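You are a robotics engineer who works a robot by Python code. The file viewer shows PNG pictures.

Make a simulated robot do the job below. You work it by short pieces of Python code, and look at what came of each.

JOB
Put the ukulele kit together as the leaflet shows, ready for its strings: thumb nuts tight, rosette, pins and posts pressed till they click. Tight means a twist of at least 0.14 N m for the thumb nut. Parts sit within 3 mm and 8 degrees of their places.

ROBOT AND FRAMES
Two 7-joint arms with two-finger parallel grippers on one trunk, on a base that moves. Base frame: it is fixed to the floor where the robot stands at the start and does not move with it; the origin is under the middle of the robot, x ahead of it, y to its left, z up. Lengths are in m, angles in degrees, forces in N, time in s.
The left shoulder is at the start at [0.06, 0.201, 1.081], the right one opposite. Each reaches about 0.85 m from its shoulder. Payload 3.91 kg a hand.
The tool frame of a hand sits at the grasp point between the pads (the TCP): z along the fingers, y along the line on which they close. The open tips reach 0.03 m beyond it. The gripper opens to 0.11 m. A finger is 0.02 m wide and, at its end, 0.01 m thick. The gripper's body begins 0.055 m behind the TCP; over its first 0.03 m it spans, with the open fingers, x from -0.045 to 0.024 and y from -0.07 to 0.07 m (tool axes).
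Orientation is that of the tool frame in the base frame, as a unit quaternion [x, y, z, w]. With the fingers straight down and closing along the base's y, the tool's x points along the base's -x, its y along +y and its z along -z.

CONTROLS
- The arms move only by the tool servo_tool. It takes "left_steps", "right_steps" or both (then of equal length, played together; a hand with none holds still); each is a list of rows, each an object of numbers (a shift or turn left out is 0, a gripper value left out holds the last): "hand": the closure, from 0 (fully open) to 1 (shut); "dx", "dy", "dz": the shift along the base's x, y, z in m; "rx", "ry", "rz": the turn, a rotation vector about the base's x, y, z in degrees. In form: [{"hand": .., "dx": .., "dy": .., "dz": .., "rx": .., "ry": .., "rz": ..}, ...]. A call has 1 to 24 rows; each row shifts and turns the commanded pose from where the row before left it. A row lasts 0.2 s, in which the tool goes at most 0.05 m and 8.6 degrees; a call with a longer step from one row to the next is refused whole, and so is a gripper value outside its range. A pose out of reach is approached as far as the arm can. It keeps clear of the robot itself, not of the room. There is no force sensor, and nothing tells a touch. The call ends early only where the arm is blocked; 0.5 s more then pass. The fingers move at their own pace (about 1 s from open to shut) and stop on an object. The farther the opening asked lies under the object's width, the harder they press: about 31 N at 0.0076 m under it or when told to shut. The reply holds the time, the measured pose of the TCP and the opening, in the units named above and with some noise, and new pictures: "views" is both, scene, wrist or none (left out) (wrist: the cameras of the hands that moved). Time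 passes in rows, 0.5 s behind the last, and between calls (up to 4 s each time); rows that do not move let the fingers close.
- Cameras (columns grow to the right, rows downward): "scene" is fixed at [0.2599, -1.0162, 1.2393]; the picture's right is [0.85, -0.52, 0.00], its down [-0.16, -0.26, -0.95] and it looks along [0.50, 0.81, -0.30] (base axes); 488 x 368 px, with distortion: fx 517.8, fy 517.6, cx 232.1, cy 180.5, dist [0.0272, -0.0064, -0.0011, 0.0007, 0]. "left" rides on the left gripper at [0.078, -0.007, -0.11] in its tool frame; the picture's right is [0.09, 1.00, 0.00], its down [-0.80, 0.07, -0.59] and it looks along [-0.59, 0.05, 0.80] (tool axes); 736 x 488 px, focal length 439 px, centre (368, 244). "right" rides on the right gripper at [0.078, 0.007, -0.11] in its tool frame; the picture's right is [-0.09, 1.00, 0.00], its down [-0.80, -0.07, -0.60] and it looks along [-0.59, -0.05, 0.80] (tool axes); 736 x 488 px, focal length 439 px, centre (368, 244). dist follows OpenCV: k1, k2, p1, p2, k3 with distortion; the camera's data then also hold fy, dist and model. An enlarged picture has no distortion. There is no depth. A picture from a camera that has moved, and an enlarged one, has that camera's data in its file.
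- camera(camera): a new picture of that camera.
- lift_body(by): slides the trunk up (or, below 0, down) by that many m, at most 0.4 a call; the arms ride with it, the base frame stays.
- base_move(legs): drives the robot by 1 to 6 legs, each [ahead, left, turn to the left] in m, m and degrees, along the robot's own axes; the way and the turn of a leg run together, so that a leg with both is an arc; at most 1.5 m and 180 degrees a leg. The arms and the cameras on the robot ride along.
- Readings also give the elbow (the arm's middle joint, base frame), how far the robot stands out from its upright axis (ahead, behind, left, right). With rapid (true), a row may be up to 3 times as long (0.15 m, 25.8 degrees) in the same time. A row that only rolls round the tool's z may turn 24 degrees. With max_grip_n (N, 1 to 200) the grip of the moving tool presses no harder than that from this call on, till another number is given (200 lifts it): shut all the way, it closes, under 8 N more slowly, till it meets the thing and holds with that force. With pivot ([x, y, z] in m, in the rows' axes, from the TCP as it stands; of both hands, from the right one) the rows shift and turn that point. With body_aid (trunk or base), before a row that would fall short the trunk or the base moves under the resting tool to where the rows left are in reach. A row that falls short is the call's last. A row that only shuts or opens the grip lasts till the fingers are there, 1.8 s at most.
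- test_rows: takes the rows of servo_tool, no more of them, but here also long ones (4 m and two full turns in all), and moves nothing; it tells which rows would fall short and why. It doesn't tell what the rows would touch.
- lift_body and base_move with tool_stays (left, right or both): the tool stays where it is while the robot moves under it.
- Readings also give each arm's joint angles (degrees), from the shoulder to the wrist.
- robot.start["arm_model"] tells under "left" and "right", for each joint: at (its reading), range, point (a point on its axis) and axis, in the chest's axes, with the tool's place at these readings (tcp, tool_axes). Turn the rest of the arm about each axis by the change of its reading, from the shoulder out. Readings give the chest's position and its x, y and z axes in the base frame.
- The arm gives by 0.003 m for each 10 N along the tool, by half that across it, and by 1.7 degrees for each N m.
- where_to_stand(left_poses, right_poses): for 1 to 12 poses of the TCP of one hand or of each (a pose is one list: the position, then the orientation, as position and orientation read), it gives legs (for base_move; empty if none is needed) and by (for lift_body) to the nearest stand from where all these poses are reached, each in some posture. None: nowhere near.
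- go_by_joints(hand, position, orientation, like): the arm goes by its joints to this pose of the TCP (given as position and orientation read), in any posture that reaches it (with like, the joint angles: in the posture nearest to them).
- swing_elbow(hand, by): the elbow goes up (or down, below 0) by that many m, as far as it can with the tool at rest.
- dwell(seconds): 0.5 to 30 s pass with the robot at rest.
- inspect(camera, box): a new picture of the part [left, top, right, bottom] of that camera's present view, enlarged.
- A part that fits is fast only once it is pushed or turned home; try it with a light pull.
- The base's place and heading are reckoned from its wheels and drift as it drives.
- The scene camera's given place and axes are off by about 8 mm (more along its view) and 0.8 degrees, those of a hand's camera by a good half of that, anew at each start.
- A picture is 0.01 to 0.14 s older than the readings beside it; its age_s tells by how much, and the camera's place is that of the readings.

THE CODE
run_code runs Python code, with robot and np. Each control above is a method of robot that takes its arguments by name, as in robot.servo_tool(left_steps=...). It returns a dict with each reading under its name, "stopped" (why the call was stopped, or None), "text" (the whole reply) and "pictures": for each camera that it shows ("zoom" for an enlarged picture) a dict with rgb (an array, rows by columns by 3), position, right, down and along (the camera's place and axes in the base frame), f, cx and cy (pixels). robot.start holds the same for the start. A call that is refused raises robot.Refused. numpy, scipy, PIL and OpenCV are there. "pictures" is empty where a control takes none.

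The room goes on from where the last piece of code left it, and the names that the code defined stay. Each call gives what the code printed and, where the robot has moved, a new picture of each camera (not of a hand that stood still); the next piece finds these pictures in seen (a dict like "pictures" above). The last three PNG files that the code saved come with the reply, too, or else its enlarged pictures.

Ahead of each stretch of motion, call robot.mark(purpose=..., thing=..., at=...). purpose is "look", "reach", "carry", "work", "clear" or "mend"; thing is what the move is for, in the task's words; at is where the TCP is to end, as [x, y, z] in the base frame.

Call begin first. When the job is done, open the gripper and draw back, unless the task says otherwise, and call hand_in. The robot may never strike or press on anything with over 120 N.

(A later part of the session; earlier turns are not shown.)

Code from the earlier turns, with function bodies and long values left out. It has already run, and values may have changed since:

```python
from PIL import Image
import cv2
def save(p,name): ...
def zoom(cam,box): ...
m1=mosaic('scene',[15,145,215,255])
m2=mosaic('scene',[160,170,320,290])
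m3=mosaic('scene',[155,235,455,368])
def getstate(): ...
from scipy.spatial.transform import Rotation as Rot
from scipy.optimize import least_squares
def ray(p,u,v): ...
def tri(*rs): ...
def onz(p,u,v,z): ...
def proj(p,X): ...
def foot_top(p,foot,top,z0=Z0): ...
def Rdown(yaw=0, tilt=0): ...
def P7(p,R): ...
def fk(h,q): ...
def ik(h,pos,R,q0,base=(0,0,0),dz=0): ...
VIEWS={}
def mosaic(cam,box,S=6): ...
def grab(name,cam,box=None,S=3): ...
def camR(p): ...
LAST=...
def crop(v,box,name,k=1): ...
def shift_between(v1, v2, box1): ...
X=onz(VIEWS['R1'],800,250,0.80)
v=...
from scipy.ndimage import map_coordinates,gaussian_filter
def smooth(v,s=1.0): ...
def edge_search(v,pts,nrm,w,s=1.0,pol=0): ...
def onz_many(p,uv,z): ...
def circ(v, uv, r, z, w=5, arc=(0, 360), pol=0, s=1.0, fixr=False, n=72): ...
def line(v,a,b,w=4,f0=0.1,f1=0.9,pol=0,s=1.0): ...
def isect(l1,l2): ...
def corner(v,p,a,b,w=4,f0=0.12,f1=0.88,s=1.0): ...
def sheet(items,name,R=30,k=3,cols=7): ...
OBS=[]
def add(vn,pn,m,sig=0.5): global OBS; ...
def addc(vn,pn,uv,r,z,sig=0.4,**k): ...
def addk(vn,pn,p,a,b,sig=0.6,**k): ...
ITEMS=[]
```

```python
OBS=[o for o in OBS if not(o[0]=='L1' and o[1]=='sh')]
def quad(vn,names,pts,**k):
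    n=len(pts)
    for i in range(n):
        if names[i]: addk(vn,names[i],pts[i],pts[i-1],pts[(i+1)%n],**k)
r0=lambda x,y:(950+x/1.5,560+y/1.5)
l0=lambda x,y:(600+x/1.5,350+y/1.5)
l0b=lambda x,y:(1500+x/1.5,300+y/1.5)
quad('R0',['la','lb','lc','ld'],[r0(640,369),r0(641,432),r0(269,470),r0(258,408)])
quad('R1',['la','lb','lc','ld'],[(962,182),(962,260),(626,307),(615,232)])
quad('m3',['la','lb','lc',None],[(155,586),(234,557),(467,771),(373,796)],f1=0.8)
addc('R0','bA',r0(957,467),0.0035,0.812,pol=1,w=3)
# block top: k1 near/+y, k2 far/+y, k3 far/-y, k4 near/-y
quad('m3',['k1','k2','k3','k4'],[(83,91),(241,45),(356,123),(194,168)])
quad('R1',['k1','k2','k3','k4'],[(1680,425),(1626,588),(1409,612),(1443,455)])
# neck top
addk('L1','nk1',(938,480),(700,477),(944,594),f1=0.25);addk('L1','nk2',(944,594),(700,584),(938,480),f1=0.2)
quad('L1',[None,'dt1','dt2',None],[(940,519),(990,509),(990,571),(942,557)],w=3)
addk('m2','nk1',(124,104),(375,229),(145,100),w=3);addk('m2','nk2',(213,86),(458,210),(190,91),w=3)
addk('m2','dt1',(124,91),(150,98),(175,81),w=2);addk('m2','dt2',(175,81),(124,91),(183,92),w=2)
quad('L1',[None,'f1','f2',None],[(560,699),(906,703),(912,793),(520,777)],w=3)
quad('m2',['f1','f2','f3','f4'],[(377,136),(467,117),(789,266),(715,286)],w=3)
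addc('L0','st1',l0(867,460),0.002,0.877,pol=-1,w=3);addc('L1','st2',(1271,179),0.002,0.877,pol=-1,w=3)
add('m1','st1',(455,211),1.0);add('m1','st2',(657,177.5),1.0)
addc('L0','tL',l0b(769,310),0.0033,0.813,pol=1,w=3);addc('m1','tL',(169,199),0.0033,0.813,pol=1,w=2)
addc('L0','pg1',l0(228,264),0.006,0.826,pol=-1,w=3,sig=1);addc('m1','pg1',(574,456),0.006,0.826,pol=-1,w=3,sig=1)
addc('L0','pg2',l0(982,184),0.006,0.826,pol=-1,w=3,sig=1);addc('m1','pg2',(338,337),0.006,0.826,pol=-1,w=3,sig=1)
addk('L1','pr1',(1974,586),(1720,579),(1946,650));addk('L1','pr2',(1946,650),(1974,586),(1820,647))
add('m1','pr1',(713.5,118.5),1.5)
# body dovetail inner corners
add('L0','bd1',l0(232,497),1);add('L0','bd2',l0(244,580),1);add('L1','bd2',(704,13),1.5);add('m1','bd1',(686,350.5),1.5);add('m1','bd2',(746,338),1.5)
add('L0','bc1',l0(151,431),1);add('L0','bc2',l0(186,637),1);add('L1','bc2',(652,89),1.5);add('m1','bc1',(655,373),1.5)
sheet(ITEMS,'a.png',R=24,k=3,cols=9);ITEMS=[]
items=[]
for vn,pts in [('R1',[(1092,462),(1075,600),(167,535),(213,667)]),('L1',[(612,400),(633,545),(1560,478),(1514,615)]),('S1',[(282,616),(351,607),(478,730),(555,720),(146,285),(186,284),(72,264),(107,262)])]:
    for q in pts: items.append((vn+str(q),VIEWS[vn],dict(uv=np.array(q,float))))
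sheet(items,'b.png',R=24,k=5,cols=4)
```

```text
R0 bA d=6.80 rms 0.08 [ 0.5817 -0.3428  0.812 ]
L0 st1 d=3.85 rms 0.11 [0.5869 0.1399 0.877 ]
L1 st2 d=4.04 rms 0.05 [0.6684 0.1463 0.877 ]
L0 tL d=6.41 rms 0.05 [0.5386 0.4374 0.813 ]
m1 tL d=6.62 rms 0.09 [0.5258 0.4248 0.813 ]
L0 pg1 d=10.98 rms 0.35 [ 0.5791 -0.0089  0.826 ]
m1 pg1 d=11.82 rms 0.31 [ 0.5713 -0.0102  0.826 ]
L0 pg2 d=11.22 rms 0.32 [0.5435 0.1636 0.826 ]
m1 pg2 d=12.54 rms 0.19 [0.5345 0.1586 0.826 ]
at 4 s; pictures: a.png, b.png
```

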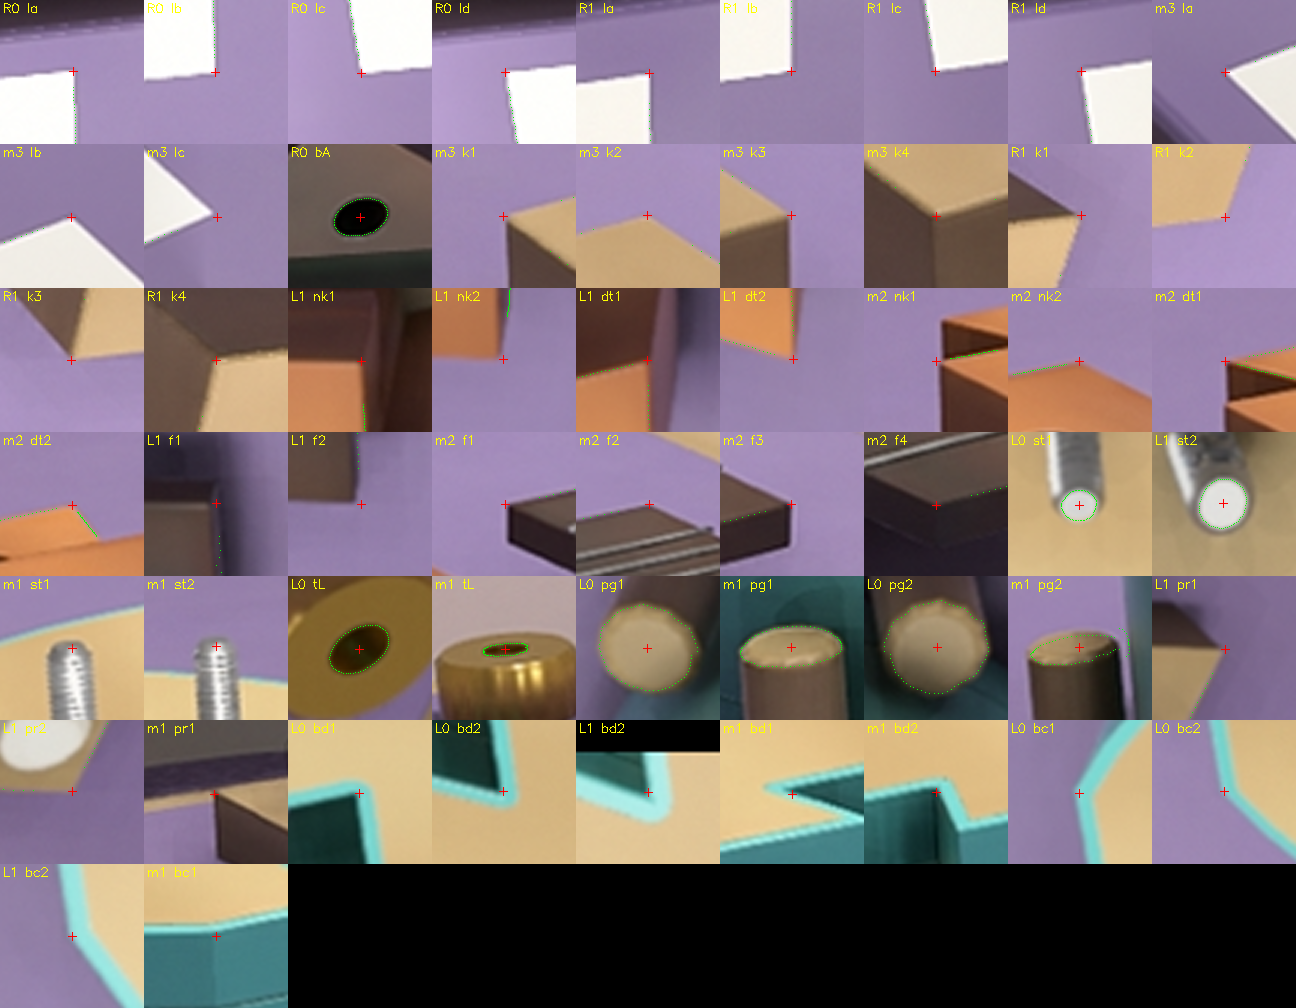

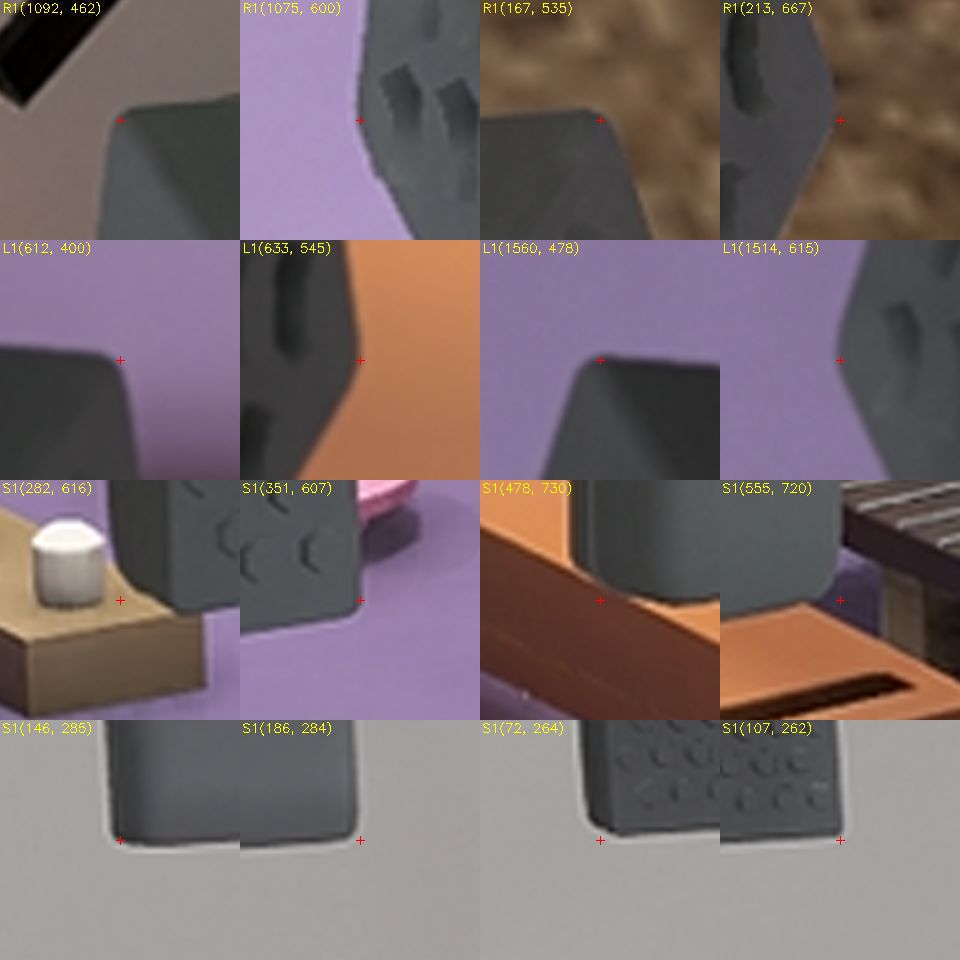

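```python
OBS=[o for o in OBS if not((o[0],o[1]) in [('m1','pg2'),('L0','pg2'),('L1','nk2'),('L1','f1'),('L1','f2'),('m1','bd1')])]
add('L1','nk2',(941,593.5),1.2);add('L1','f1',(904.5,703),1.2);add('L1','f2',(910,792),1.2);add('m1','bd1',(684,350),1.5)
# finger corners: F+y+x etc
addk('R1','F++',(1092,459),(1075,600),(1120,456),f0=0.25);addk('R1','F-+',(1075,603),(1092,459),(1130,715),f0=0.15)
addk('R1','F+-',(167,532),(213,667),(135,534),f0=0.25);addk('R1','F--',(213,667),(167,532),(150,800),f0=0.15)
addk('L1','F+-',(612,399),(633,545),(582,397),f0=0.25);addk('L1','F--',(633,547),(612,399),(560,680),f0=0.15)
addk('L1','F++',(1557,477),(1514,615),(1587,478),f0=0.25);addk('L1','F-+',(1513,617),(1557,477),(1570,740),f0=0.15)
sheet(ITEMS,'a.png',R=40,k=3,cols=6);ITEMS=[]
SFING=[('R1','F++',(292.5,619.5)),('R1','F-+',(351,609)),('L1','F++',(74.5,263.5)),('L1','F-+',(107.5,261.5))]
def tcp_read(v):
    h=v['cam'];return np.array(v['rd'][h+'_position']),Rot.from_quat(v['rd'][h+'_orientation'])
GM={}
GSAMP={'left':[],'right':[]}
def gsample(h,rd,p):
    R=Rot.from_quat(rd[h+'_orientation']);GSAMP[h].append((R.inv().apply(p['position']-rd[h+'_position']),R.inv()*Rot.from_matrix(camR(p))))
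    GM[h]=(np.mean([g[0] for g in GSAMP[h]],0),Rot.concatenate([g[1] for g in GSAMP[h]]).mean())
for n in ['L0','L1','R0','R1']: gsample(VIEWS[n]['cam'],VIEWS[n]['rd'],VIEWS[n])
for h in GM: gsample(h,LAST,robot.camera(camera=h)['pictures'][h])
def tcp_prior(v):
    h=v['cam'];p1,R1=tcp_read(v);gp,gR=GM[h]
    R2=Rot.from_matrix(camR(v))*gR.inv();R=Rot.concatenate([R1,R2]).mean();p2=v['position']-R.apply(gp)
    return (p1+p2)/2,R
PRE=['L0','R0']
PT={};CAL={}
def BA(verbose=True,extra=None,sigp=0.0006,sigr=0.1):
    pn=sorted({o[1] for o in OBS if not o[1].startswith('F')})
    cnt={p:len({(o[0] if VIEWS[o[0]]['cam']!='scene' else 's') for o in OBS if o[1]==p}) for p in pn};pn=[p for p in pn if cnt[p]>=2]
    wv=sorted({VIEWS[o[0]].get('pose',o[0]) for o in OBS if VIEWS[o[0]]['cam']!='scene'})
    pri={n:tcp_prior(VIEWS[n]) for n in wv}
    obs=[o for o in OBS if o[1] in pn or o[1].startswith('F')]
    X0=np.array([PT[p] if p in PT else tri(*[ray(VIEWS[o[0]],*o[2]) for o in OBS if o[1]==p])[0] for p in pn])
    pi={p:i for i,p in enumerate(pn)};vi={n:i for i,n in enumerate(wv)}
    s0=VIEWS['m1'];sR=Rot.from_matrix(camR(s0));N0=24;N1=N0+6*len(wv)
    byv={}
    for o in obs: byv.setdefault(o[0],[]).append(o)
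    def unpack(x):
        c={'scene':(s0['position']+x[0:3]*1e-3,Rot.from_rotvec(x[3:6]*1e-3)*sR)}
        for h,k in [('left',6),('right',12)]: c[h]=(GM[h][0]+x[k:k+3]*1e-3,Rot.from_rotvec(x[k+3:k+6]*1e-3)*GM[h][1])
        T={}
        for n in wv:
            k=N0+6*vi[n];p=pri[n][0]+x[k:k+3]*1e-3;R=Rot.from_rotvec(x[k+3:k+6]*1e-3)*pri[n][1]
            if n in PRE:
                Rz=Rot.from_rotvec([0,0,x[20]*1e-3]);p=Rz.apply(p)+[x[18]*1e-3,x[19]*1e-3,0];R=Rz*R
            T[n]=(p,R)
        return c,T,X0+x[N1:].reshape(-1,3)*1e-3
    def fpt(n,x,op):
        return np.array([(1 if n[1]=='+' else -1)*(0.01+x[21]*1e-3),(1 if n[2]=='+' else -1)*(op/2+x[22]*1e-3),0.03+x[23]*1e-3])
    def res(x,det=False):
        c,T,X=unpack(x);out=[];lab=[]
        for n,ol in byv.items():
            v=VIEWS[n];h=v['cam']
            if h=='scene': cp,cR=c['scene']
            else:
                p,R=T[v.get('pose',n)];cp=p+R.apply(c[h][0]);cR=R*c[h][1]
            W=np.array([X[pi[o[1]]] if o[1] in pi else p+R.apply(fpt(o[1],x,v['rd'][h+'_opening'])) for o in ol])
            q=(W-cp)@cR.as_matrix();uv=q[:,:2]/q[:,2:]*v['f']+[v['cx']-0.5,v['cy']-0.5]
            e=uv-np.array([o[2] for o in ol]);sg=np.array([o[3] if o[1] in pi else 1.5 for o in ol])
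            out.append((e/sg[:,None]).ravel())
            if det: lab+=[(n,o[1],ee) for o,ee in zip(ol,e)]
        for n,fn,uv0 in SFING:
            p,R=T[n];q=c['scene'][1].inv().apply(p+R.apply(fpt(fn,x,0.11))-c['scene'][0]);v=VIEWS['S1']
            e=q[:2]/q[2]*v['f']+[v['cx']-.5,v['cy']-.5]-uv0;out.append(e/1.2)
            if det: lab.append(('S1',n+fn,e))
        if det: return lab
        out+= [x[0:3]/8,x[3:6]/12,x[6:9]/4,x[9:12]/8,x[12:15]/4,x[15:18]/8,x[18:20]/4,x[20:21]/5,x[21:24]/[0.5,0.3,0.3]]
        vv=x[N0:N1].reshape(-1,6);out+=[(vv[:,:3]/(sigp*1000)).ravel(),(vv[:,3:]/(sigr*17.45)).ravel()]
        for grp,sg in LEVEL:
            zz=np.array([X[pi[p]][2] for p in grp if p in pi])
            if len(zz)>1: out.append((zz-zz.mean())*1000/sg)
        return np.concatenate(out)
    sol=least_squares(res,np.zeros(N1+3*len(pn)),loss='soft_l1',f_scale=2.0,max_nfev=25)
    c,T,X=unpack(sol.x);CAL.update(c);PT.update({p:X[pi[p]] for p in pn})
    for n,v in VIEWS.items():
        if v['cam']!='scene' and v.get('pose',n) in T: v['tcp']=T[v.get('pose',n)]
    cov=np.linalg.pinv(sol.jac.T@sol.jac);sd=np.sqrt(np.diag(cov))
    if verbose:
        print('cost',sol.cost,len(sol.fun)-len(sol.x))
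        for nm,a,b in [('scene',0,6),('left',6,12),('right',12,18),('odo/finger',18,24)]: print(nm,sol.x[a:b].round(2),sd[a:b].round(2))
        for n in wv[-8:]: print(n,sol.x[N0+6*vi[n]:][:6].round(2))
        print([(a,b,e.round(1).tolist()) for a,b,e in res(sol.x,True) if np.linalg.norm(e)>1.6])
    return {p:sd[N1+3*pi[p]:][:3] for p in pn}
LEVEL=[(['h1','h2','h3','h4'],0.1),(['bA','bB','p1','p2','p3','p4'],0.05),(['u1','u2','u3','u4'],0.05),(['la','lb','lc','ld'],0.05),(['k1','k2','k3','k4'],0.1),(['d1','d2','d3','d4'],0.1),(['sh','bd1','bd2','bc1','bc2'],0.2),(['st1','st2'],0.2)]
sd=BA()
for p in PT: print(p,PT[p],sd[p].round(1))
```

```text
cost 90.22940456337572 110
scene [ 5.52  1.93 -0.3   1.68  0.15 -0.65] [2.31 2.7  2.54 1.28 2.06 2.06]
left [-4.69  2.5  -2.05  3.6   0.67 -1.18] [0.61 0.67 2.27 3.25 3.08 2.09]
right [ 3.09  2.98 -4.82  2.57  4.92 -4.46] [0.55 0.51 2.27 2.31 2.61 1.84]
odo/finger [-6.34 -2.55  2.25 -0.26  1.13  2.93] [2.02 1.81 2.09 0.09 0.29 2.27]
L0 [-0.86 -0.08 -0.12 -1.08  1.28  1.46]
L1 [-5.24 -0.86 -1.1  -2.78 -0.03  0.58]
R0 [ 0.17 -0.11 -0.11 -0.64  0.21  0.1 ]
R1 [-2.24 -2.38 -0.46 -1.96  3.17  3.74]
[('L1', 'F-+', [-0.1, 1.7]), ('R1', 'F++', [0.3, 1.6]), ('R1', 'F-+', [-0.1, 2.4]), ('m1', 'pr1', [0.8, 2.3]), ('m1', 'bd2', [-1.3, -1.5]), ('S1', 'L1F++', [1.6, -3.9]), ('S1', 'L1F-+', [1.3, -4.1])]
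bA [ 0.5714 -0.3412  0.8142] [1.8 1.1 2.6]
bB [ 0.6387 -0.392   0.8142] [1.9 1.2 2.6]
bc1 [ 0.605  -0.0212  0.8574] [2.  1.1 2.5]
bc2 [ 0.665  -0.0178  0.8575] [2.1 1.  2.5]
bd1 [ 0.6219 -0.0039  0.8574] [2.  1.1 2.5]
bd2 [ 0.6459 -0.0026  0.8574] [2.1 1.  2.5]
d1 [ 0.9102 -0.0157  0.8217] [2.5 1.3 2.7]
d2 [ 0.9113 -0.036   0.8218] [2.5 1.3 2.7]
d3 [ 0.9131 -0.0713  0.8219] [2.4 1.3 2.7]
d4 [ 0.9147 -0.0986  0.8219] [2.4 1.3 2.7]
dt1 [0.7834 0.0749 0.8493] [2.3 1.2 2.7]
dt2 [0.8071 0.0763 0.8491] [2.3 1.2 2.7]
f1 [0.8841 0.0439 0.8212] [2.5 1.4 2.8]
f2 [0.9294 0.0459 0.8209] [2.6 1.5 2.8]
h1 [ 0.7904 -0.1482  0.8427] [2.1 1.2 2.6]
h2 [ 0.8229 -0.1473  0.8429] [2.2 1.3 2.6]
h3 [ 0.7927 -0.1904  0.8428] [2.1 1.3 2.6]
h4 [ 0.8257 -0.1885  0.8427] [2.2 1.3 2.6]
k1 [ 0.6175 -0.2146  0.8336] [1.9 1.2 2.6]
k2 [ 0.673  -0.2118  0.8335] [2.  1.2 2.6]
k3 [ 0.6771 -0.279   0.8335] [1.9 1.1 2.6]
k4 [ 0.6217 -0.2819  0.8335] [1.8 1.1 2.6]
la [ 0.5388 -0.4239  0.8051] [1.8 1.2 2.6]
lb [ 0.5609 -0.4227  0.8051] [1.8 1.2 2.6]
lc [ 0.5667 -0.523   0.8051] [1.8 1.4 2.6]
ld [ 0.5444 -0.5242  0.8051] [1.8 1.4 2.6]
n1 [0.7977 0.0316 0.8495] [2.2 1.1 2.6]
nk1 [0.7746 0.0581 0.8495] [2.2 1.1 2.6]
nk2 [0.8172 0.0598 0.8493] [2.3 1.2 2.7]
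p1 [ 0.593  -0.3475  0.8142] [1.8 1.1 2.6]
p2 [ 0.6042 -0.356   0.8142] [1.8 1.1 2.6]
p3 [ 0.6154 -0.3644  0.8142] [1.8 1.1 2.6]
pg1 [ 0.577  -0.0089  0.8275] [2.  1.1 2.6]
pr1 [0.8033 0.4412 0.8084] [3.  3.6 3.5]
sh [0.6303 0.0624 0.8577] [2.1 1.1 2.5]
st1 [0.5848 0.1406 0.8765] [2.2 1.2 2.6]
st2 [0.6683 0.146  0.8763] [2.2 1.1 2.6]
tL [0.5344 0.4383 0.8115] [2.7 3.2 3. ]
u2 [ 0.7406 -0.3881  0.8199] [2.  1.2 2.6]
u3 [ 0.7433 -0.433   0.8199] [2.  1.2 2.6]
u4 [ 0.7459 -0.4779  0.82  ] [2.  1.3 2.6]
at 4 s; pictures: a.png
```

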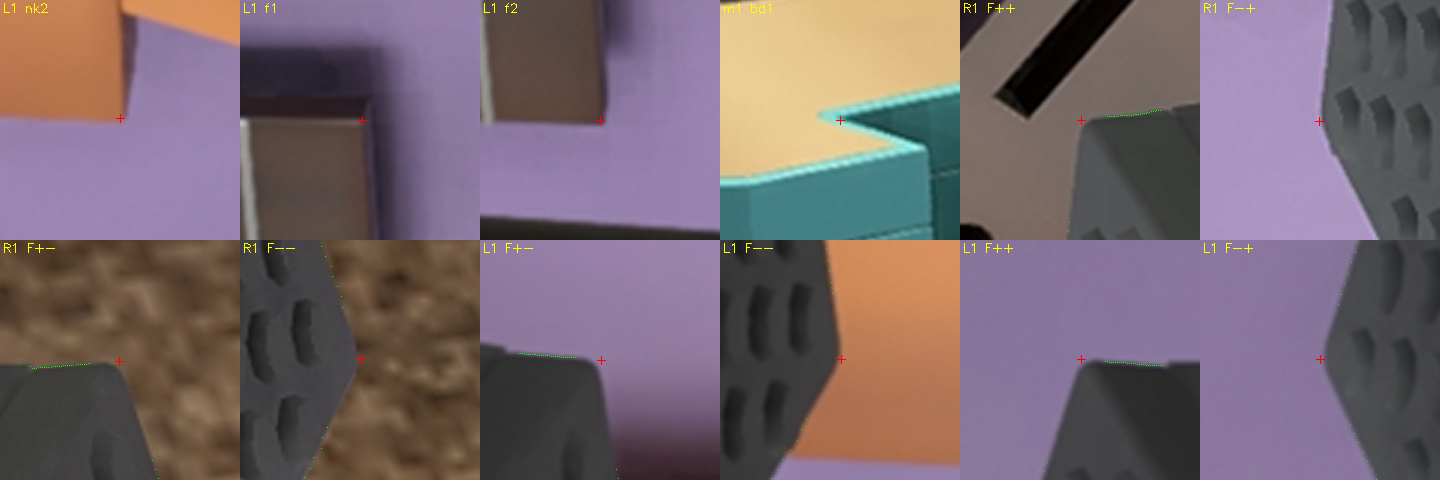

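```python
from scipy.sparse import lil_matrix
FING={}
def BA(verbose=True,sigp=0.0008,sigr=0.12,armp=4.0,armr=0.3,fs=(0.5,1.5,1.0),show=8):
    pn=sorted({o[1] for o in OBS if not o[1].startswith('F')})
    cnt={p:len({(VIEWS[o[0]].get('pose',o[0]) if VIEWS[o[0]]['cam']!='scene' else 's') for o in OBS if o[1]==p}) for p in pn};pn=[p for p in pn if cnt[p]>=2]
    obs=[o for o in OBS if o[1] in pn or o[1].startswith('F')]
    wv=[]
    for o in obs:
        if VIEWS[o[0]]['cam']!='scene':
            n=VIEWS[o[0]].get('pose',o[0])
            if n not in wv: wv.append(n)
    pri={n:tcp_prior(VIEWS[n]) for n in wv}
    X0=np.array([PT[p] if p in PT else tri(*[ray(VIEWS[o[0]],*o[2]) for o in OBS if o[1]==p])[0] for p in pn])
    pi={p:i for i,p in enumerate(pn)};vi={n:i for i,n in enumerate(wv)}
    s0=VIEWS['m1'];sR=Rot.from_matrix(camR(s0));N0=36;N1=N0+6*len(wv)
    byv={}
    for o in obs: byv.setdefault(o[0],[]).append(o)
    rv=lambda w:cv2.Rodrigues(np.asarray(w,float)*1e-3)[0]
    sRm=sR.as_matrix();GMm={h:GM[h][1].as_matrix() for h in GM};prm={n:pri[n][1].as_matrix() for n in wv}
    C0=np.array([0.7,0,0.9])
    def unpack(x):
        c={'scene':(s0['position']+x[0:3]*1e-3,rv(x[3:6])@sRm)};A={}
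        for h,k,k2 in [('left',6,24),('right',12,30)]:
            c[h]=(GM[h][0]+x[k:k+3]*1e-3,rv(x[k+3:k+6])@GMm[h]);A[h]=(x[k2:k2+3]*1e-3,rv(x[k2+3:k2+6]))
        T={}
        for n in wv:
            k=N0+6*vi[n];p=pri[n][0]+x[k:k+3]*1e-3;R=rv(x[k+3:k+6])@prm[n];a=A[VIEWS[n]['cam']]
            p=p+a[0];R=a[1]@R
            if n in PRE:
                Rz=rv([0,0,x[20]]);p=Rz@p+[x[18]*1e-3,x[19]*1e-3,0];R=Rz@R
            T[n]=(p,R)
        return c,T,X0+x[N1:].reshape(-1,3)*1e-3
    def fpt(n,x,op):
        return np.array([(1 if n[1]=='+' else -1)*(0.01+x[21]*1e-3),(1 if n[2]=='+' else -1)*(op/2+x[22]*1e-3),0.03+x[23]*1e-3])
    def rob(e):
        n=np.linalg.norm(e,axis=-1,keepdims=True)/2.5+1e-9;return e*np.sqrt(2*(np.sqrt(1+n*n)-1)+1e-18)/n
    def res(x,det=False):
        c,T,X=unpack(x);out=[];lab=[]
        for n,ol in byv.items():
            v=VIEWS[n];h=v['cam']
            if h=='scene': cp,cR=c['scene']
            else:
                p,R=T[v.get('pose',n)];cp=p+R@c[h][0];cR=R@c[h][1]
            W=np.array([X[pi[o[1]]] if o[1] in pi else p+R@fpt(o[1],x,v['rd'][h+'_opening']) for o in ol])
            q=(W-cp)@cR;uv=q[:,:2]/q[:,2:]*v['f']+[v['cx'],v['cy']]
            e=uv-np.array([o[2] for o in ol]);sg=np.array([o[3] if o[1] in pi else 1.5 for o in ol])
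            out.append(rob(e/sg[:,None]+1e-6).ravel())
            if det: lab+=[(n,o[1],ee) for o,ee in zip(ol,e)]
        for n,fn,uv0,*rest in SFING:
            p,R=T[n];q=c['scene'][1].T@(p+R@fpt(fn,x,VIEWS[n]['rd'][VIEWS[n]['cam']+'_opening'])-c['scene'][0]);v=VIEWS[rest[0] if rest else 'S1']
            e=q[:2]/q[2]*v['f']+[v['cx'],v['cy']]-uv0;out.append(rob(e/1.2))
            if det: lab.append((v['name'],n+fn,e))
        if det: return lab
        out+= [x[0:3]/8,x[3:6]/12,x[6:9]/4,x[9:12]/8,x[12:15]/4,x[15:18]/8,x[18:20]/4,x[20:21]/5,x[21:24]/fs,x[24:27]/armp,x[27:30]/(armr*17.45),x[30:33]/armp,x[33:36]/(armr*17.45)]
        vv=x[N0:N1].reshape(-1,6);out+=[(vv[:,:3]/(sigp*1000)).ravel(),(vv[:,3:]/(sigr*17.45)).ravel()]
        for grp,sg in LEVEL:
            zz=np.array([X[pi[p]][2] for p in grp if p in pi])
            if len(zz)>1: out.append((zz-zz.mean())*1000/sg)
        return np.concatenate(out)
    x=np.zeros(N1+3*len(pn))
    for it in range(12):
        r=res(x);J=np.stack([(res(x+np.eye(1,len(x),i)[0]*1e-2)-r)/1e-2 for i in range(len(x))],1)
        dx=-np.linalg.solve(J.T@J+1e-6*np.eye(len(x)),J.T@r);x=x+dx
        if abs(dx).max()<0.03: break
    r=res(x);c,T,X=unpack(x);CAL.update(c);PT.update({p:X[pi[p]] for p in pn})
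    CAL['arm']={'left':x[24:30].copy(),'right':x[30:36].copy()};CAL['x']=x[:36].copy()
    for n,v in VIEWS.items():
        if v['cam']!='scene' and v.get('pose',n) in T: v['tcp']=T[v.get('pose',n)]
    sd=np.sqrt(np.diag(np.linalg.pinv(J.T@J)))
    if verbose:
        print('chi2',(r@r).round(1),len(r)-len(x),'it',it)
        for nm,a,b in [('scene',0,6),('left',6,12),('right',12,18),('odo/finger',18,24),('armL',24,30),('armR',30,36)]: print(nm,x[a:b].round(2),sd[a:b].round(1))
        for n in wv[-show:]: print(n,x[N0+6*vi[n]:][:6].round(2))
        print([(a,b,e.round(1).tolist()) for a,b,e in res(x,True) if np.linalg.norm(e)>1.6])
    return {p:sd[N1+3*pi[p]:][:3] for p in pn}
sd=BA(armp=0.01,armr=0.001)
sd=BA()
for p in ['la','sh','st1','st2','n1','h1','h4','dt1','dt2','bd1','bd2','k1']: print(p,PT[p])
```

```text
chi2 72.4 110 it 11
scene [ 5.11  7.78 -1.11  4.84 -4.62 -6.81] [1.7 2.2 1.7 1.2 2.  1.4]
left [-3.81  2.31 -2.69  0.7  -9.64  0.81] [0.5 0.6 1.2 3.1 2.9 1.9]
right [ 2.68  2.34 -6.25 -2.33  3.04 -2.9 ] [0.5 0.5 1.2 2.2 2.5 1.6]
odo/finger [-1.72  0.99  1.21 -0.32  0.74  0.45] [1.2 1.5 1.9 0.1 0.3 0.9]
armL [-0.  0. -0. -0. -0. -0.] [0. 0. 0. 0. 0. 0.]
armR [ 0. -0.  0.  0.  0. -0.] [0. 0. 0. 0. 0. 0.]
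L1 [-0.02  0.01 -0.31 -0.08 -0.72  0.  ]
R1 [ 0.05 -0.1   0.2   0.23  0.43 -0.09]
L0 [-0.16  0.02  0.12 -0.27  0.23 -0.02]
R0 [ 0.09  0.02  0.07  0.09 -0.26 -0.3 ]
[('R1', 'd4', [1.1, -1.4]), ('m1', 'bd2', [-0.3, -1.9]), ('m1', 'bc1', [-0.2, -1.7])]
chi2 3853.1 110 it 11
scene [ 6.53  7.11 -2.36  8.56  1.22 -5.85] [4.1 5.1 3.7 2.7 3.2 3.5]
left [-3.87  2.63 -4.44  2.62 -3.49  1.56] [0.9 1.  1.4 4.8 4.9 2.7]
right [ 3.95  2.81 -7.27 -0.39 -0.13 -2.15] [0.9 0.9 1.4 4.2 4.7 2.6]
odo/finger [-0.03  1.52 -0.03 -0.23  1.33  0.69] [1.7 1.7 2.1 0.1 0.4 0.9]
armL [-1.49 -0.85  0.71 -2.97  0.04 -0.87] [3.1 3.6 2.9 4.3 4.4 3.8]
armR [-0.14 -1.07  0.08 -1.81 -0.45  0.2 ] [2.8 3.1 2.8 4.1 4.3 3.8]
L1 [ 0.23 -0.07  0.06 -0.53 -0.54  0.55]
R1 [-0.3  -0.07  0.17 -0.78  0.1   0.72]
L0 [-0.29  0.03 -0.03  0.06  0.55 -0.69]
R0 [ 0.29  0.03 -0.17  0.49 -0.18 -0.68]
[('m2', 'h1', [5.1, -7.3]), ('m2', 'h2', [5.5, -7.9]), ('m2', 'h3', [6.4, -8.1]), ('m2', 'h4', [6.1, -8.5]), ('m2', 'n1', [5.1, -5.9]), ('m2', 'd1', [4.4, -6.3]), ('m2', 'd2', [4.5, -6.3]), ('m2', 'd3', [4.8, -6.5]), ('m2', 'd4', [6.3, -7.1]), ('L1', 'h1', [1.0, 5.8]), ('L1', 'h3', [1.4, 6.3]), ('L1', 'h4', [0.9, 5.6]), ('L1', 'n1', [1.0, 8.1]), ('L1', 'd1', [0.1, 4.7]), ('L1', 'd2', [0.2, 4.5]), ('L1', 'd3', [0.3, 4.1]), ('L1', 'd4', [0.7, 5.4]), ('L1', 'st2', [1.1, 7.0]), ('R1', 'h1', [4.9, 0.6]), ('R1', 'h2', [3.8, 0.4]), ('R1', 'd4', [3.1, -0.6]), ('R1', 'k1', [1.6, -0.4]), ('m3', 'bA', [6.8, -11.6]), ('m3', 'bB', [6.8, -13.4]), ('m3', 'p1', [7.0, -11.8]), ('m3', 'p2', [7.0, -12.1]), ('m3', 'p3', [7.0, -12.4]), ('m3', 'u2', [6.8, -13.9]), ('m3', 'u3', [7.1, -15.1]), ('m3', 'u4', [7.5, -16.5]), ('m3', 'la', [8.4, -12.3]), ('m3', 'lb', [8.2, -12.8]), ('m3', 'lc', [7.5, -16.6]), ('m3', 'k1', [6.0, -6.8]), ('m3', 'k2', [6.1, -7.3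]), ('m3', 'k3', [6.0, -9.1]), ('m3', 'k4', [6.3, -8.3]), ('m1', 'sh', [2.8, -0.2]), ('m1', 'st2', [2.3, -2.5]), ('m1', 'tL', [3.4, -3.2]), ('m1', 'bd2', [-0.9, -2.0]), ('L0', 'sh', [1.8, 2.8]), ('L0', 'tL', [1.3, 5.2])]
la [ 0.5418 -0.4233  0.8141]
sh [0.6358 0.0636 0.8645]
st1 [0.5895 0.141  0.8842]
st2 [0.6741 0.146  0.8841]
n1 [0.8033 0.0318 0.8581]
h1 [ 0.7949 -0.1473  0.8505]
h4 [ 0.83   -0.1877  0.8505]
dt1 [0.787  0.0744 0.8566]
dt2 [0.8106 0.0758 0.8565]
bd1 [ 0.6258 -0.0029  0.8642]
bd2 [ 0.6498 -0.0019  0.8642]
k1 [ 0.6206 -0.216   0.8424]
at 4 s; pictures: none, as the robot has not moved
```

```python
rv=lambda w:cv2.Rodrigues(np.asarray(w,float)*1e-3)[0]
def BA(verbose=True,sigp=0.0006,sigr=0.08,armp=1.0,armr=0.08,fs=(0.5,1.5,0.7),show=8):
    pn=sorted({o[1] for o in OBS if not o[1].startswith('F')})
    cnt={p:len({(VIEWS[o[0]].get('pose',o[0]) if VIEWS[o[0]]['cam']!='scene' else 's') for o in OBS if o[1]==p}) for p in pn};pn=[p for p in pn if cnt[p]>=2]
    obs=[o for o in OBS if o[1] in pn or o[1].startswith('F')]
    wv=[]
    for o in obs:
        if VIEWS[o[0]]['cam']!='scene':
            n=VIEWS[o[0]].get('pose',o[0])
            if n not in wv: wv.append(n)
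    pri={n:tcp_prior(VIEWS[n]) for n in wv}
    X0=np.array([tri(*[ray(VIEWS[o[0]],*o[2]) for o in OBS if o[1]==p])[0] if p not in PT else PT[p] for p in pn])
    pi={p:i for i,p in enumerate(pn)};vi={n:i for i,n in enumerate(wv)}
    s0=VIEWS['m1'];sR=Rot.from_matrix(camR(s0));N0=36;N1=N0+6*len(wv)
    byv={}
    for o in obs: byv.setdefault(o[0],[]).append(o)
    sRm=sR.as_matrix();GMm={h:GM[h][1].as_matrix() for h in GM};prm={n:pri[n][1].as_matrix() for n in wv}
    def unpack(x):
        c={'scene':(s0['position']+x[0:3]*1e-3,rv(x[3:6])@sRm)};A={}
        for h,k,k2 in [('left',6,24),('right',12,30)]:
            c[h]=(GM[h][0]+x[k:k+3]*1e-3,rv(x[k+3:k+6])@GMm[h]);A[h]=(x[k2:k2+3]*1e-3,rv(x[k2+3:k2+6]))
        T={}
        for n in wv:
            k=N0+6*vi[n];p=pri[n][0]+x[k:k+3]*1e-3;R=rv(x[k+3:k+6])@prm[n];a=A[VIEWS[n]['cam']]
            p=p+a[0];R=a[1]@R
            if n in PRE:
                Rz=rv([0,0,x[20]]);p=Rz@p+[x[18]*1e-3,x[19]*1e-3,0];R=Rz@R
            T[n]=(p,R)
        return c,T,X0+x[N1:].reshape(-1,3)*1e-3
    def fpt(n,x,op):
        return np.array([(1 if n[1]=='+' else -1)*(0.01+x[21]*1e-3),(1 if n[2]=='+' else -1)*(op/2+x[22]*1e-3),0.03+x[23]*1e-3])
    def res(x,det=False):
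        c,T,X=unpack(x);out=[];lab=[]
        for n,ol in byv.items():
            v=VIEWS[n];h=v['cam']
            if h=='scene': cp,cR=c['scene']
            else:
                p,R=T[v.get('pose',n)];cp=p+R@c[h][0];cR=R@c[h][1]
            W=np.array([X[pi[o[1]]] if o[1] in pi else p+R@fpt(o[1],x,v['rd'][h+'_opening']) for o in ol])
            q=(W-cp)@cR;uv=q[:,:2]/q[:,2:]*v['f']+[v['cx'],v['cy']]
            e=uv-np.array([o[2] for o in ol]);sg=np.array([o[3] if o[1] in pi else 1.5 for o in ol])
            out.append((e/sg[:,None]).ravel())
            if det: lab+=[(n,o[1],ee) for o,ee in zip(ol,e)]
        for n,fn,uv0,*rest in SFING:
            p,R=T[n];q=c['scene'][1].T@(p+R@fpt(fn,x,VIEWS[n]['rd'][VIEWS[n]['cam']+'_opening'])-c['scene'][0]);v=VIEWS[rest[0] if rest else 'S1']
            e=q[:2]/q[2]*v['f']+[v['cx'],v['cy']]-uv0;out.append(e/1.2)
            if det: lab.append((v['name'],n+fn,e))
        if det: return lab
        out+= [x[0:3]/8,x[3:6]/12,x[6:9]/4,x[9:12]/8,x[12:15]/4,x[15:18]/8,x[18:20]/4,x[20:21]/5,x[21:24]/fs,x[24:27]/armp,x[27:30]/(armr*17.45),x[30:33]/armp,x[33:36]/(armr*17.45)]
        vv=x[N0:N1].reshape(-1,6);out+=[(vv[:,:3]/(sigp*1000)).ravel(),(vv[:,3:]/(sigr*17.45)).ravel()]
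        for grp,sg in LEVEL:
            zz=np.array([X[pi[p]][2] for p in grp if p in pi])
            if len(zz)>1: out.append((zz-zz.mean())*1000/sg)
        return np.concatenate(out)
    x=np.zeros(N1+3*len(pn));no=2*(len(obs)+len(SFING))
    for it in range(8):
        r=res(x);w=np.ones(len(r))
        if it>=2: w[:no]=np.repeat(1/np.sqrt(np.maximum(np.linalg.norm(r[:no].reshape(-1,2),axis=1)/2,1)),2)
        if it<3 or it==5: J0=np.stack([(res(x+np.eye(1,len(x),i)[0]*1e-3)-r)/1e-3 for i in range(len(x))],1)
        J=J0*w[:,None];dx=-np.linalg.solve(J.T@J+1e-6*np.eye(len(x)),J.T@(r*w));x=x+dx
        if it>2 and abs(dx).max()<0.02: break
    r=res(x)*w;c,T,X=unpack(x);CAL.update(c);PT.update({p:X[pi[p]] for p in pn})
    CAL['arm']={'left':x[24:30].copy(),'right':x[30:36].copy()};CAL['x']=x[:36].copy()
    for n,v in VIEWS.items():
        if v['cam']!='scene' and v.get('pose',n) in T: v['tcp']=T[v.get('pose',n)]
    sd=np.sqrt(np.diag(np.linalg.pinv(J.T@J)))
    if verbose:
        print('chi2',(r@r).round(1),len(r)-len(x),'it',it)
        for nm,a,b in [('scene',0,6),('left',6,12),('right',12,18),('odo/finger',18,24),('armL',24,30),('armR',30,36)]: print(nm,x[a:b].round(2),sd[a:b].round(1))
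        for n in wv[-show:]: print(n,x[N0+6*vi[n]:][:6].round(2))
        print([(a,b,e.round(1).tolist()) for a,b,e in res(x,True) if np.linalg.norm(e)>1.6])
    return {p:sd[N1+3*pi[p]:][:3] for p in pn}
sd=BA()
for p in ['la','sh','st1','st2','n1','h1','h2','h3','h4','dt1','dt2','nk1','nk2','bd1','bd2','bc1','bc2','k1']: print(p,PT[p],sd[p].round(1))
def cv(n):
    # calibrated copy of a view
    v=VIEWS[n] if isinstance(n,str) else n;h=v['cam'];w=dict(v)
    if h=='scene': cp,cR=CAL['scene']
    else:
        if 'tcp' in v: p,R=v['tcp']
        else:
            p,R=tcp_prior(v);a=CAL['arm'][h];p=p+a[:3]*1e-3;R=rv(a[3:])@R.as_matrix();w['tcp']=(p,R)
        cp=p+R@CAL[h][0];cR=R@CAL[h][1]
    w.update(position=cp,right=cR[:,0],down=cR[:,1],along=cR[:,2]);return w
def ortho(v,z,c,half,res=0.1e-3,yaw=0,name=None):
    # plan view on plane z; picture right=+a (yaw dir), up=+b
    a=np.array([np.cos(np.radians(yaw)),np.sin(np.radians(yaw)),0]);b=np.array([-a[1],a[0],0])
    hx,hy=(half,half) if np.isscalar(half) else half
    gx,gy=np.meshgrid(np.arange(-hx,hx,res),np.arange(hy,-hy,-res))
    X=np.array([c[0],c[1],z])+gx[...,None]*a+gy[...,None]*b;uv=proj(v,X).astype(np.float32)
    im=cv2.remap(v['rgb'],uv[...,0],uv[...,1],cv2.INTER_CUBIC)
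    if name: Image.fromarray(im).save(name)
    return im
a=ortho(cv('L0'),PT['sh'][2],(PT['bd1']+PT['bd2'])/2,0.025,yaw=3.2)
b=ortho(cv('L1'),PT['n1'][2],(PT['dt1']+PT['dt2'])/2,0.025,yaw=3.2)
Image.fromarray(np.hstack([a,b])).save('a.png')
```

```text
chi2 26.9 110 it 3
scene [ 4.24  7.08 -0.58  4.59 -4.86 -7.22] [1.9 2.5 1.8 1.3 1.9 1.6]
left [-3.59  2.29 -3.16  0.59 -9.9   0.86] [0.5 0.6 1.  3.1 2.9 2. ]
right [ 2.85  2.5  -6.78 -1.53  3.21 -2.84] [0.5 0.5 1.  2.2 2.6 1.7]
odo/finger [-1.94  1.09  0.93 -0.29  0.88  0.3 ] [1.1 1.2 1.5 0.1 0.3 0.7]
armL [-0.1  -0.06 -0.18 -0.12 -0.24 -0.07] [0.9 1.  0.9 1.3 1.4 1.3]
armR [ 0.04 -0.05  0.19 -0.08  0.1   0.08] [0.9 1.  0.9 1.3 1.4 1.3]
L1 [ 0.08 -0.04 -0.13  0.01 -0.4  -0.13]
R1 [-0.06 -0.03  0.06 -0.24  0.2   0.38]
L0 [-0.12  0.01  0.06 -0.13  0.16  0.06]
R0 [ 0.07  0.01  0.01  0.16 -0.11 -0.3 ]
[('m1', 'bd2', [-0.4, -1.8])]
la [ 0.5429 -0.4205  0.8089] [1.1 1.  1.5]
sh [0.6376 0.0655 0.8628] [1.1 1.3 1.3]
st1 [0.5921 0.1435 0.882 ] [1.2 1.4 1.4]
st2 [0.6758 0.1476 0.8819] [1.2 1.4 1.4]
n1 [0.8046 0.0336 0.8554] [1.3 1.3 1.4]
h1 [ 0.7969 -0.1451  0.8476] [1.3 1.2 1.4]
h2 [ 0.8299 -0.1435  0.8476] [1.4 1.2 1.4]
h3 [ 0.799  -0.187   0.8476] [1.3 1.2 1.4]
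h4 [ 0.832  -0.1854  0.8476] [1.4 1.2 1.5]
dt1 [0.7905 0.0768 0.8553] [1.3 1.4 1.5]
dt2 [0.8142 0.0781 0.8553] [1.4 1.4 1.5]
nk1 [0.7816 0.0601 0.8554] [1.3 1.3 1.5]
nk2 [0.8243 0.0617 0.8554] [1.4 1.4 1.5]
bd1 [ 0.6289 -0.0006  0.8625] [1.1 1.2 1.3]
bd2 [0.6531 0.0005 0.8625] [1.1 1.2 1.3]
bc1 [ 0.6118 -0.0177  0.8625] [1.1 1.2 1.3]
bc2 [ 0.6722 -0.0148  0.8626] [1.2 1.2 1.4]
k1 [ 0.623  -0.2112  0.8379] [1.  1.1 1.4]
at 4 s; pictures: a.png
```

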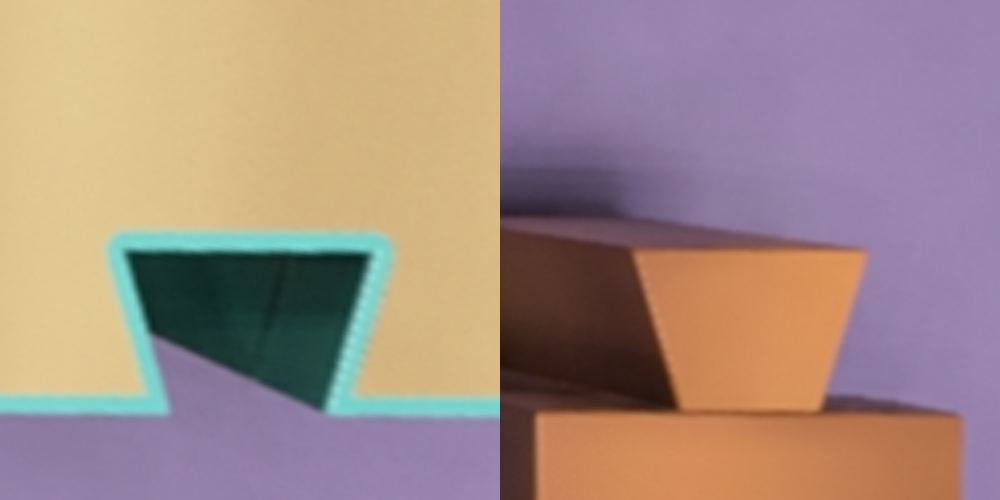

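```python
from scipy.spatial.transform import Slerp
from scipy.ndimage import gaussian_filter1d
ZM=PT['la'][2]-0.0003
CMD={}
for h in ['left','right']:
    CMD[h]=[np.array(LAST[h+'_position']),Rot.from_quat(LAST[h+'_orientation']),0.0]
def clo(op): return float(np.clip(1-op/0.11,0,1))
def plan(h,wps,v=0.04,w=7.5,blend=0.02,n=None,vend=None):
    # wps: list of (pos,Rot or None,opening or None); returns poses per row
    P=[CMD[h][0]];Rs=[CMD[h][1]];G=[CMD[h][2]]
    for p,R,g in wps:
        P.append(np.array(p,float));Rs.append(Rs[-1] if R is None else R);G.append(G[-1] if g is None else clo(g))
    P=np.array(P);d=[max(np.linalg.norm(P[i+1]-P[i])/v,np.degrees((Rs[i+1]*Rs[i].inv()).magnitude())/w,1e-3) for i in range(len(P)-1)]
    S=np.r_[0,np.cumsum(d)];L=S[-1];ss=np.linspace(0,L,600)
    Q=np.stack([np.interp(ss,S,P[:,k]) for k in range(3)],1)
    if len(P)>2 and blend>0:
        sg=blend/v/L*600/2;pad=int(4*sg)+2
        if pad<599:
            E=np.r_[2*Q[0]-Q[pad:0:-1],Q,2*Q[-1]-Q[-2:-pad-2:-1]];Q=gaussian_filter1d(E,sg,axis=0)[pad:-pad]
    N=n or max(1,int(np.ceil(L+min(1.5,L))));t=np.arange(1,N+1)/N
    a=min(0.5,max(1e-3,1-L/N)) if n else min(0.5,1.5/N)
    a=min(a,0.35);vm=1/(1-a)
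    u=np.where(t<a,vm*t*t/2/a,np.where(t>1-a,1-vm*(1-t)**2/2/a,vm*(t-a/2)));s=np.clip(u*L,0,L)
    sl=Slerp(S,Rot.concatenate(Rs))
    return [(np.array([np.interp(x,ss,Q[:,k]) for k in range(3)]),sl(x),G[min(np.searchsorted(S,x-1e-9),len(G)-1)] if x>0 else G[0]) for x in s]
def rows_of(h,poses):
    p,R,g=CMD[h];rows=[]
    for p2,R2,g2 in poses:
        d=p2-p;r=np.degrees((R2*R.inv()).as_rotvec())
        rows.append(dict(hand=float(g2),dx=float(d[0]),dy=float(d[1]),dz=float(d[2]),rx=float(r[0]),ry=float(r[1]),rz=float(r[2])));p,R=p2,R2
    return rows
LOG=[]
def report(hs):
    for h in hs:
        e=(np.array(LAST[h+'_position'])-CMD[h][0])*1000;er=np.degrees((Rot.from_quat(LAST[h+'_orientation'])*CMD[h][1].inv()).as_rotvec())
        print('t',LAST['t'],h,LAST[h+'_position'],'read-cmd mm',e.round(1),'deg',er.round(2),'open',LAST[h+'_opening'],'q',LAST[h+'_joint angles'])
        LOG.append((LAST['t'],h,CMD[h][0].copy(),CMD[h][1],e,er))
def run(left=None,right=None,test=False,**kw):
    global LAST
    pl={h:p for h,p in [('left',left),('right',right)] if p}
    N=max(len(p) for p in pl.values())
    pl={h:p+[p[-1]]*(N-len(p)) for h,p in pl.items()}
    if test:
        k=max(1,int(np.ceil(N/24)))
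        print(N,robot.test_rows(**{h+'_steps':rows_of(h,p[::-1][::k][::-1]) for h,p in pl.items()})['text']);return
    for i in range(0,N,24):
        LAST=robot.servo_tool(**{h+'_steps':rows_of(h,p[i:i+24]) for h,p in pl.items()},**kw)
        for h,p in pl.items(): CMD[h]=list(p[i:i+24][-1])
        if LAST['stopped']:
            print('STOPPED',LAST['text']);break
    report(pl.keys())
    return not LAST['stopped']
def both(wl,wr,**k):
    n=max(len(plan('left',wl,**k)),len(plan('right',wr,**k)))
    return dict(left=plan('left',wl,n=n,**k),right=plan('right',wr,n=n,**k))
s=cv('m1')
for z in [0.817,0.819,0.821]:
    c=circ(s,(937,120),0.029,z,w=4,pol=-1);ci=circ(s,(937,120),0.0175,z,w=4,pol=1);print(z,c['C'],c['r'],c['rms'],ci['C'],ci['r'])
for r in [0.02,0.021]:
    cb=circ(s,(938,139),r,ZM,w=3,arc=(200,300),fixr=True);print('bottom',cb['C'])
crop(m1,[860,90,1020,170],'a.png',6)
YAW=2.85
NG=np.array([0.8090,-0.055,0.868])
mv=both([([0.893,0.36,0.90],Rdown(YAW),0.085)],[([0.74,-0.17,0.99],Rdown(70),0.075),(NG+[0,0,0.055],Rdown(90+YAW),0.075)])
run(**mv,test=True)
run(left=plan('left',[([0.893,0.36,0.90],Rdown(YAW),0.085),([0.893,0.36,0.843],None,None)]),test=True)
```

```text
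0.817 [0.9079 0.3802 0.817 ] 0.02904776946816699 0.07680380822224706 [0.9093 0.3835 0.817 ] 0.01838042873046239
0.819 [0.9048 0.3736 0.819 ] 0.028910009611234366 0.07679120286957092 [0.9063 0.3769 0.819 ] 0.01829325506325976
0.821 [0.9017 0.367  0.821 ] 0.028772248967034293 0.07678064808512831 [0.9032 0.3703 0.821 ] 0.018206087044597828
bottom [0.9017 0.3654 0.8086]
bottom [0.9019 0.3658 0.8086]
16 every row is in reach
14 every row is in reach
at 4 s; pictures: scene, a.png
```

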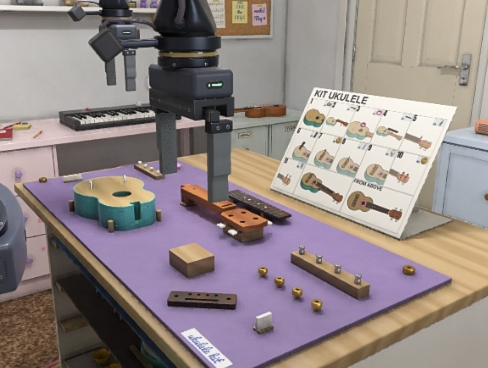

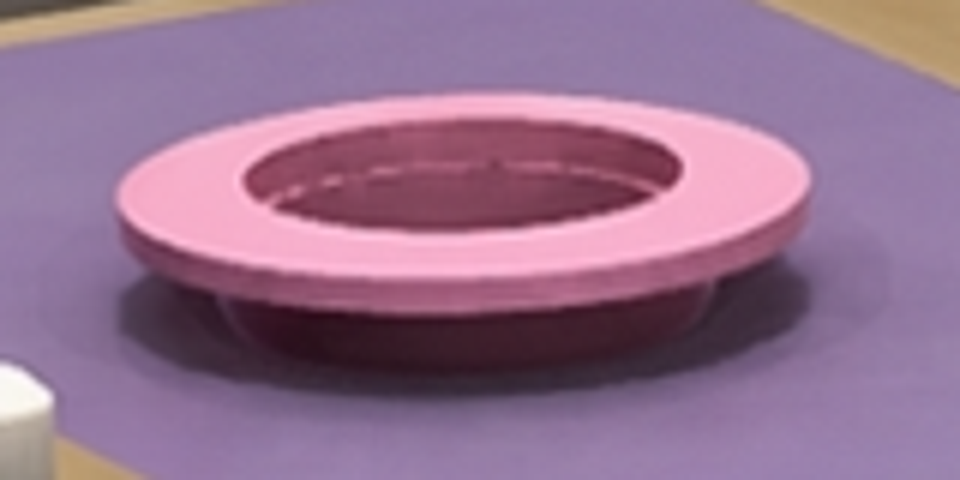

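```python
RO=np.array([0.902,0.367,0.821])
run(left=plan('left',[([RO[0],RO[1],0.885],Rdown(YAW),0.076),([RO[0],RO[1],0.845],None,None)]),test=True)
robot.mark(purpose='reach',thing='rosette',at=[0.902,0.367,0.846])
run(left=plan('left',[([RO[0]-0.01,RO[1]-0.015,0.93],Rdown(YAW),0.076),([RO[0],RO[1],0.882],None,None)],blend=0.04))
print(LAST['chest position'],LAST['chest axes'][0],LAST['robot x, y, heading'],LAST['right_position'])
def look(name,cam,box=None,S=3,pose=None):
    v=grab(name,cam,box,S)
    if pose: v['pose']=pose
    elif cam!='scene': gsample(cam,v['rd'],v)
    return v
v=look('L2','left',[130,0,610,290],3);save(v,'a.png')
```

```text
14 every row is in reach
t 7.5 left [0.9007, 0.3677, 0.8804] read-cmd mm [-1.3  0.7 -1.6] deg [-0.11 -0.12 -0.1 ] open 0.076 q [13.4, 71.4, -4.8, 27.9, -15.2, 75.7, -8.8]
[0.2317, -0.0003, 1.0862] [1.0, -0.0023, -0.0021] [0.2287, 0.0006, -0.3] [0.5194, -0.5092, 1.0889]
at 8 s; pictures: scene, left, a.png
```

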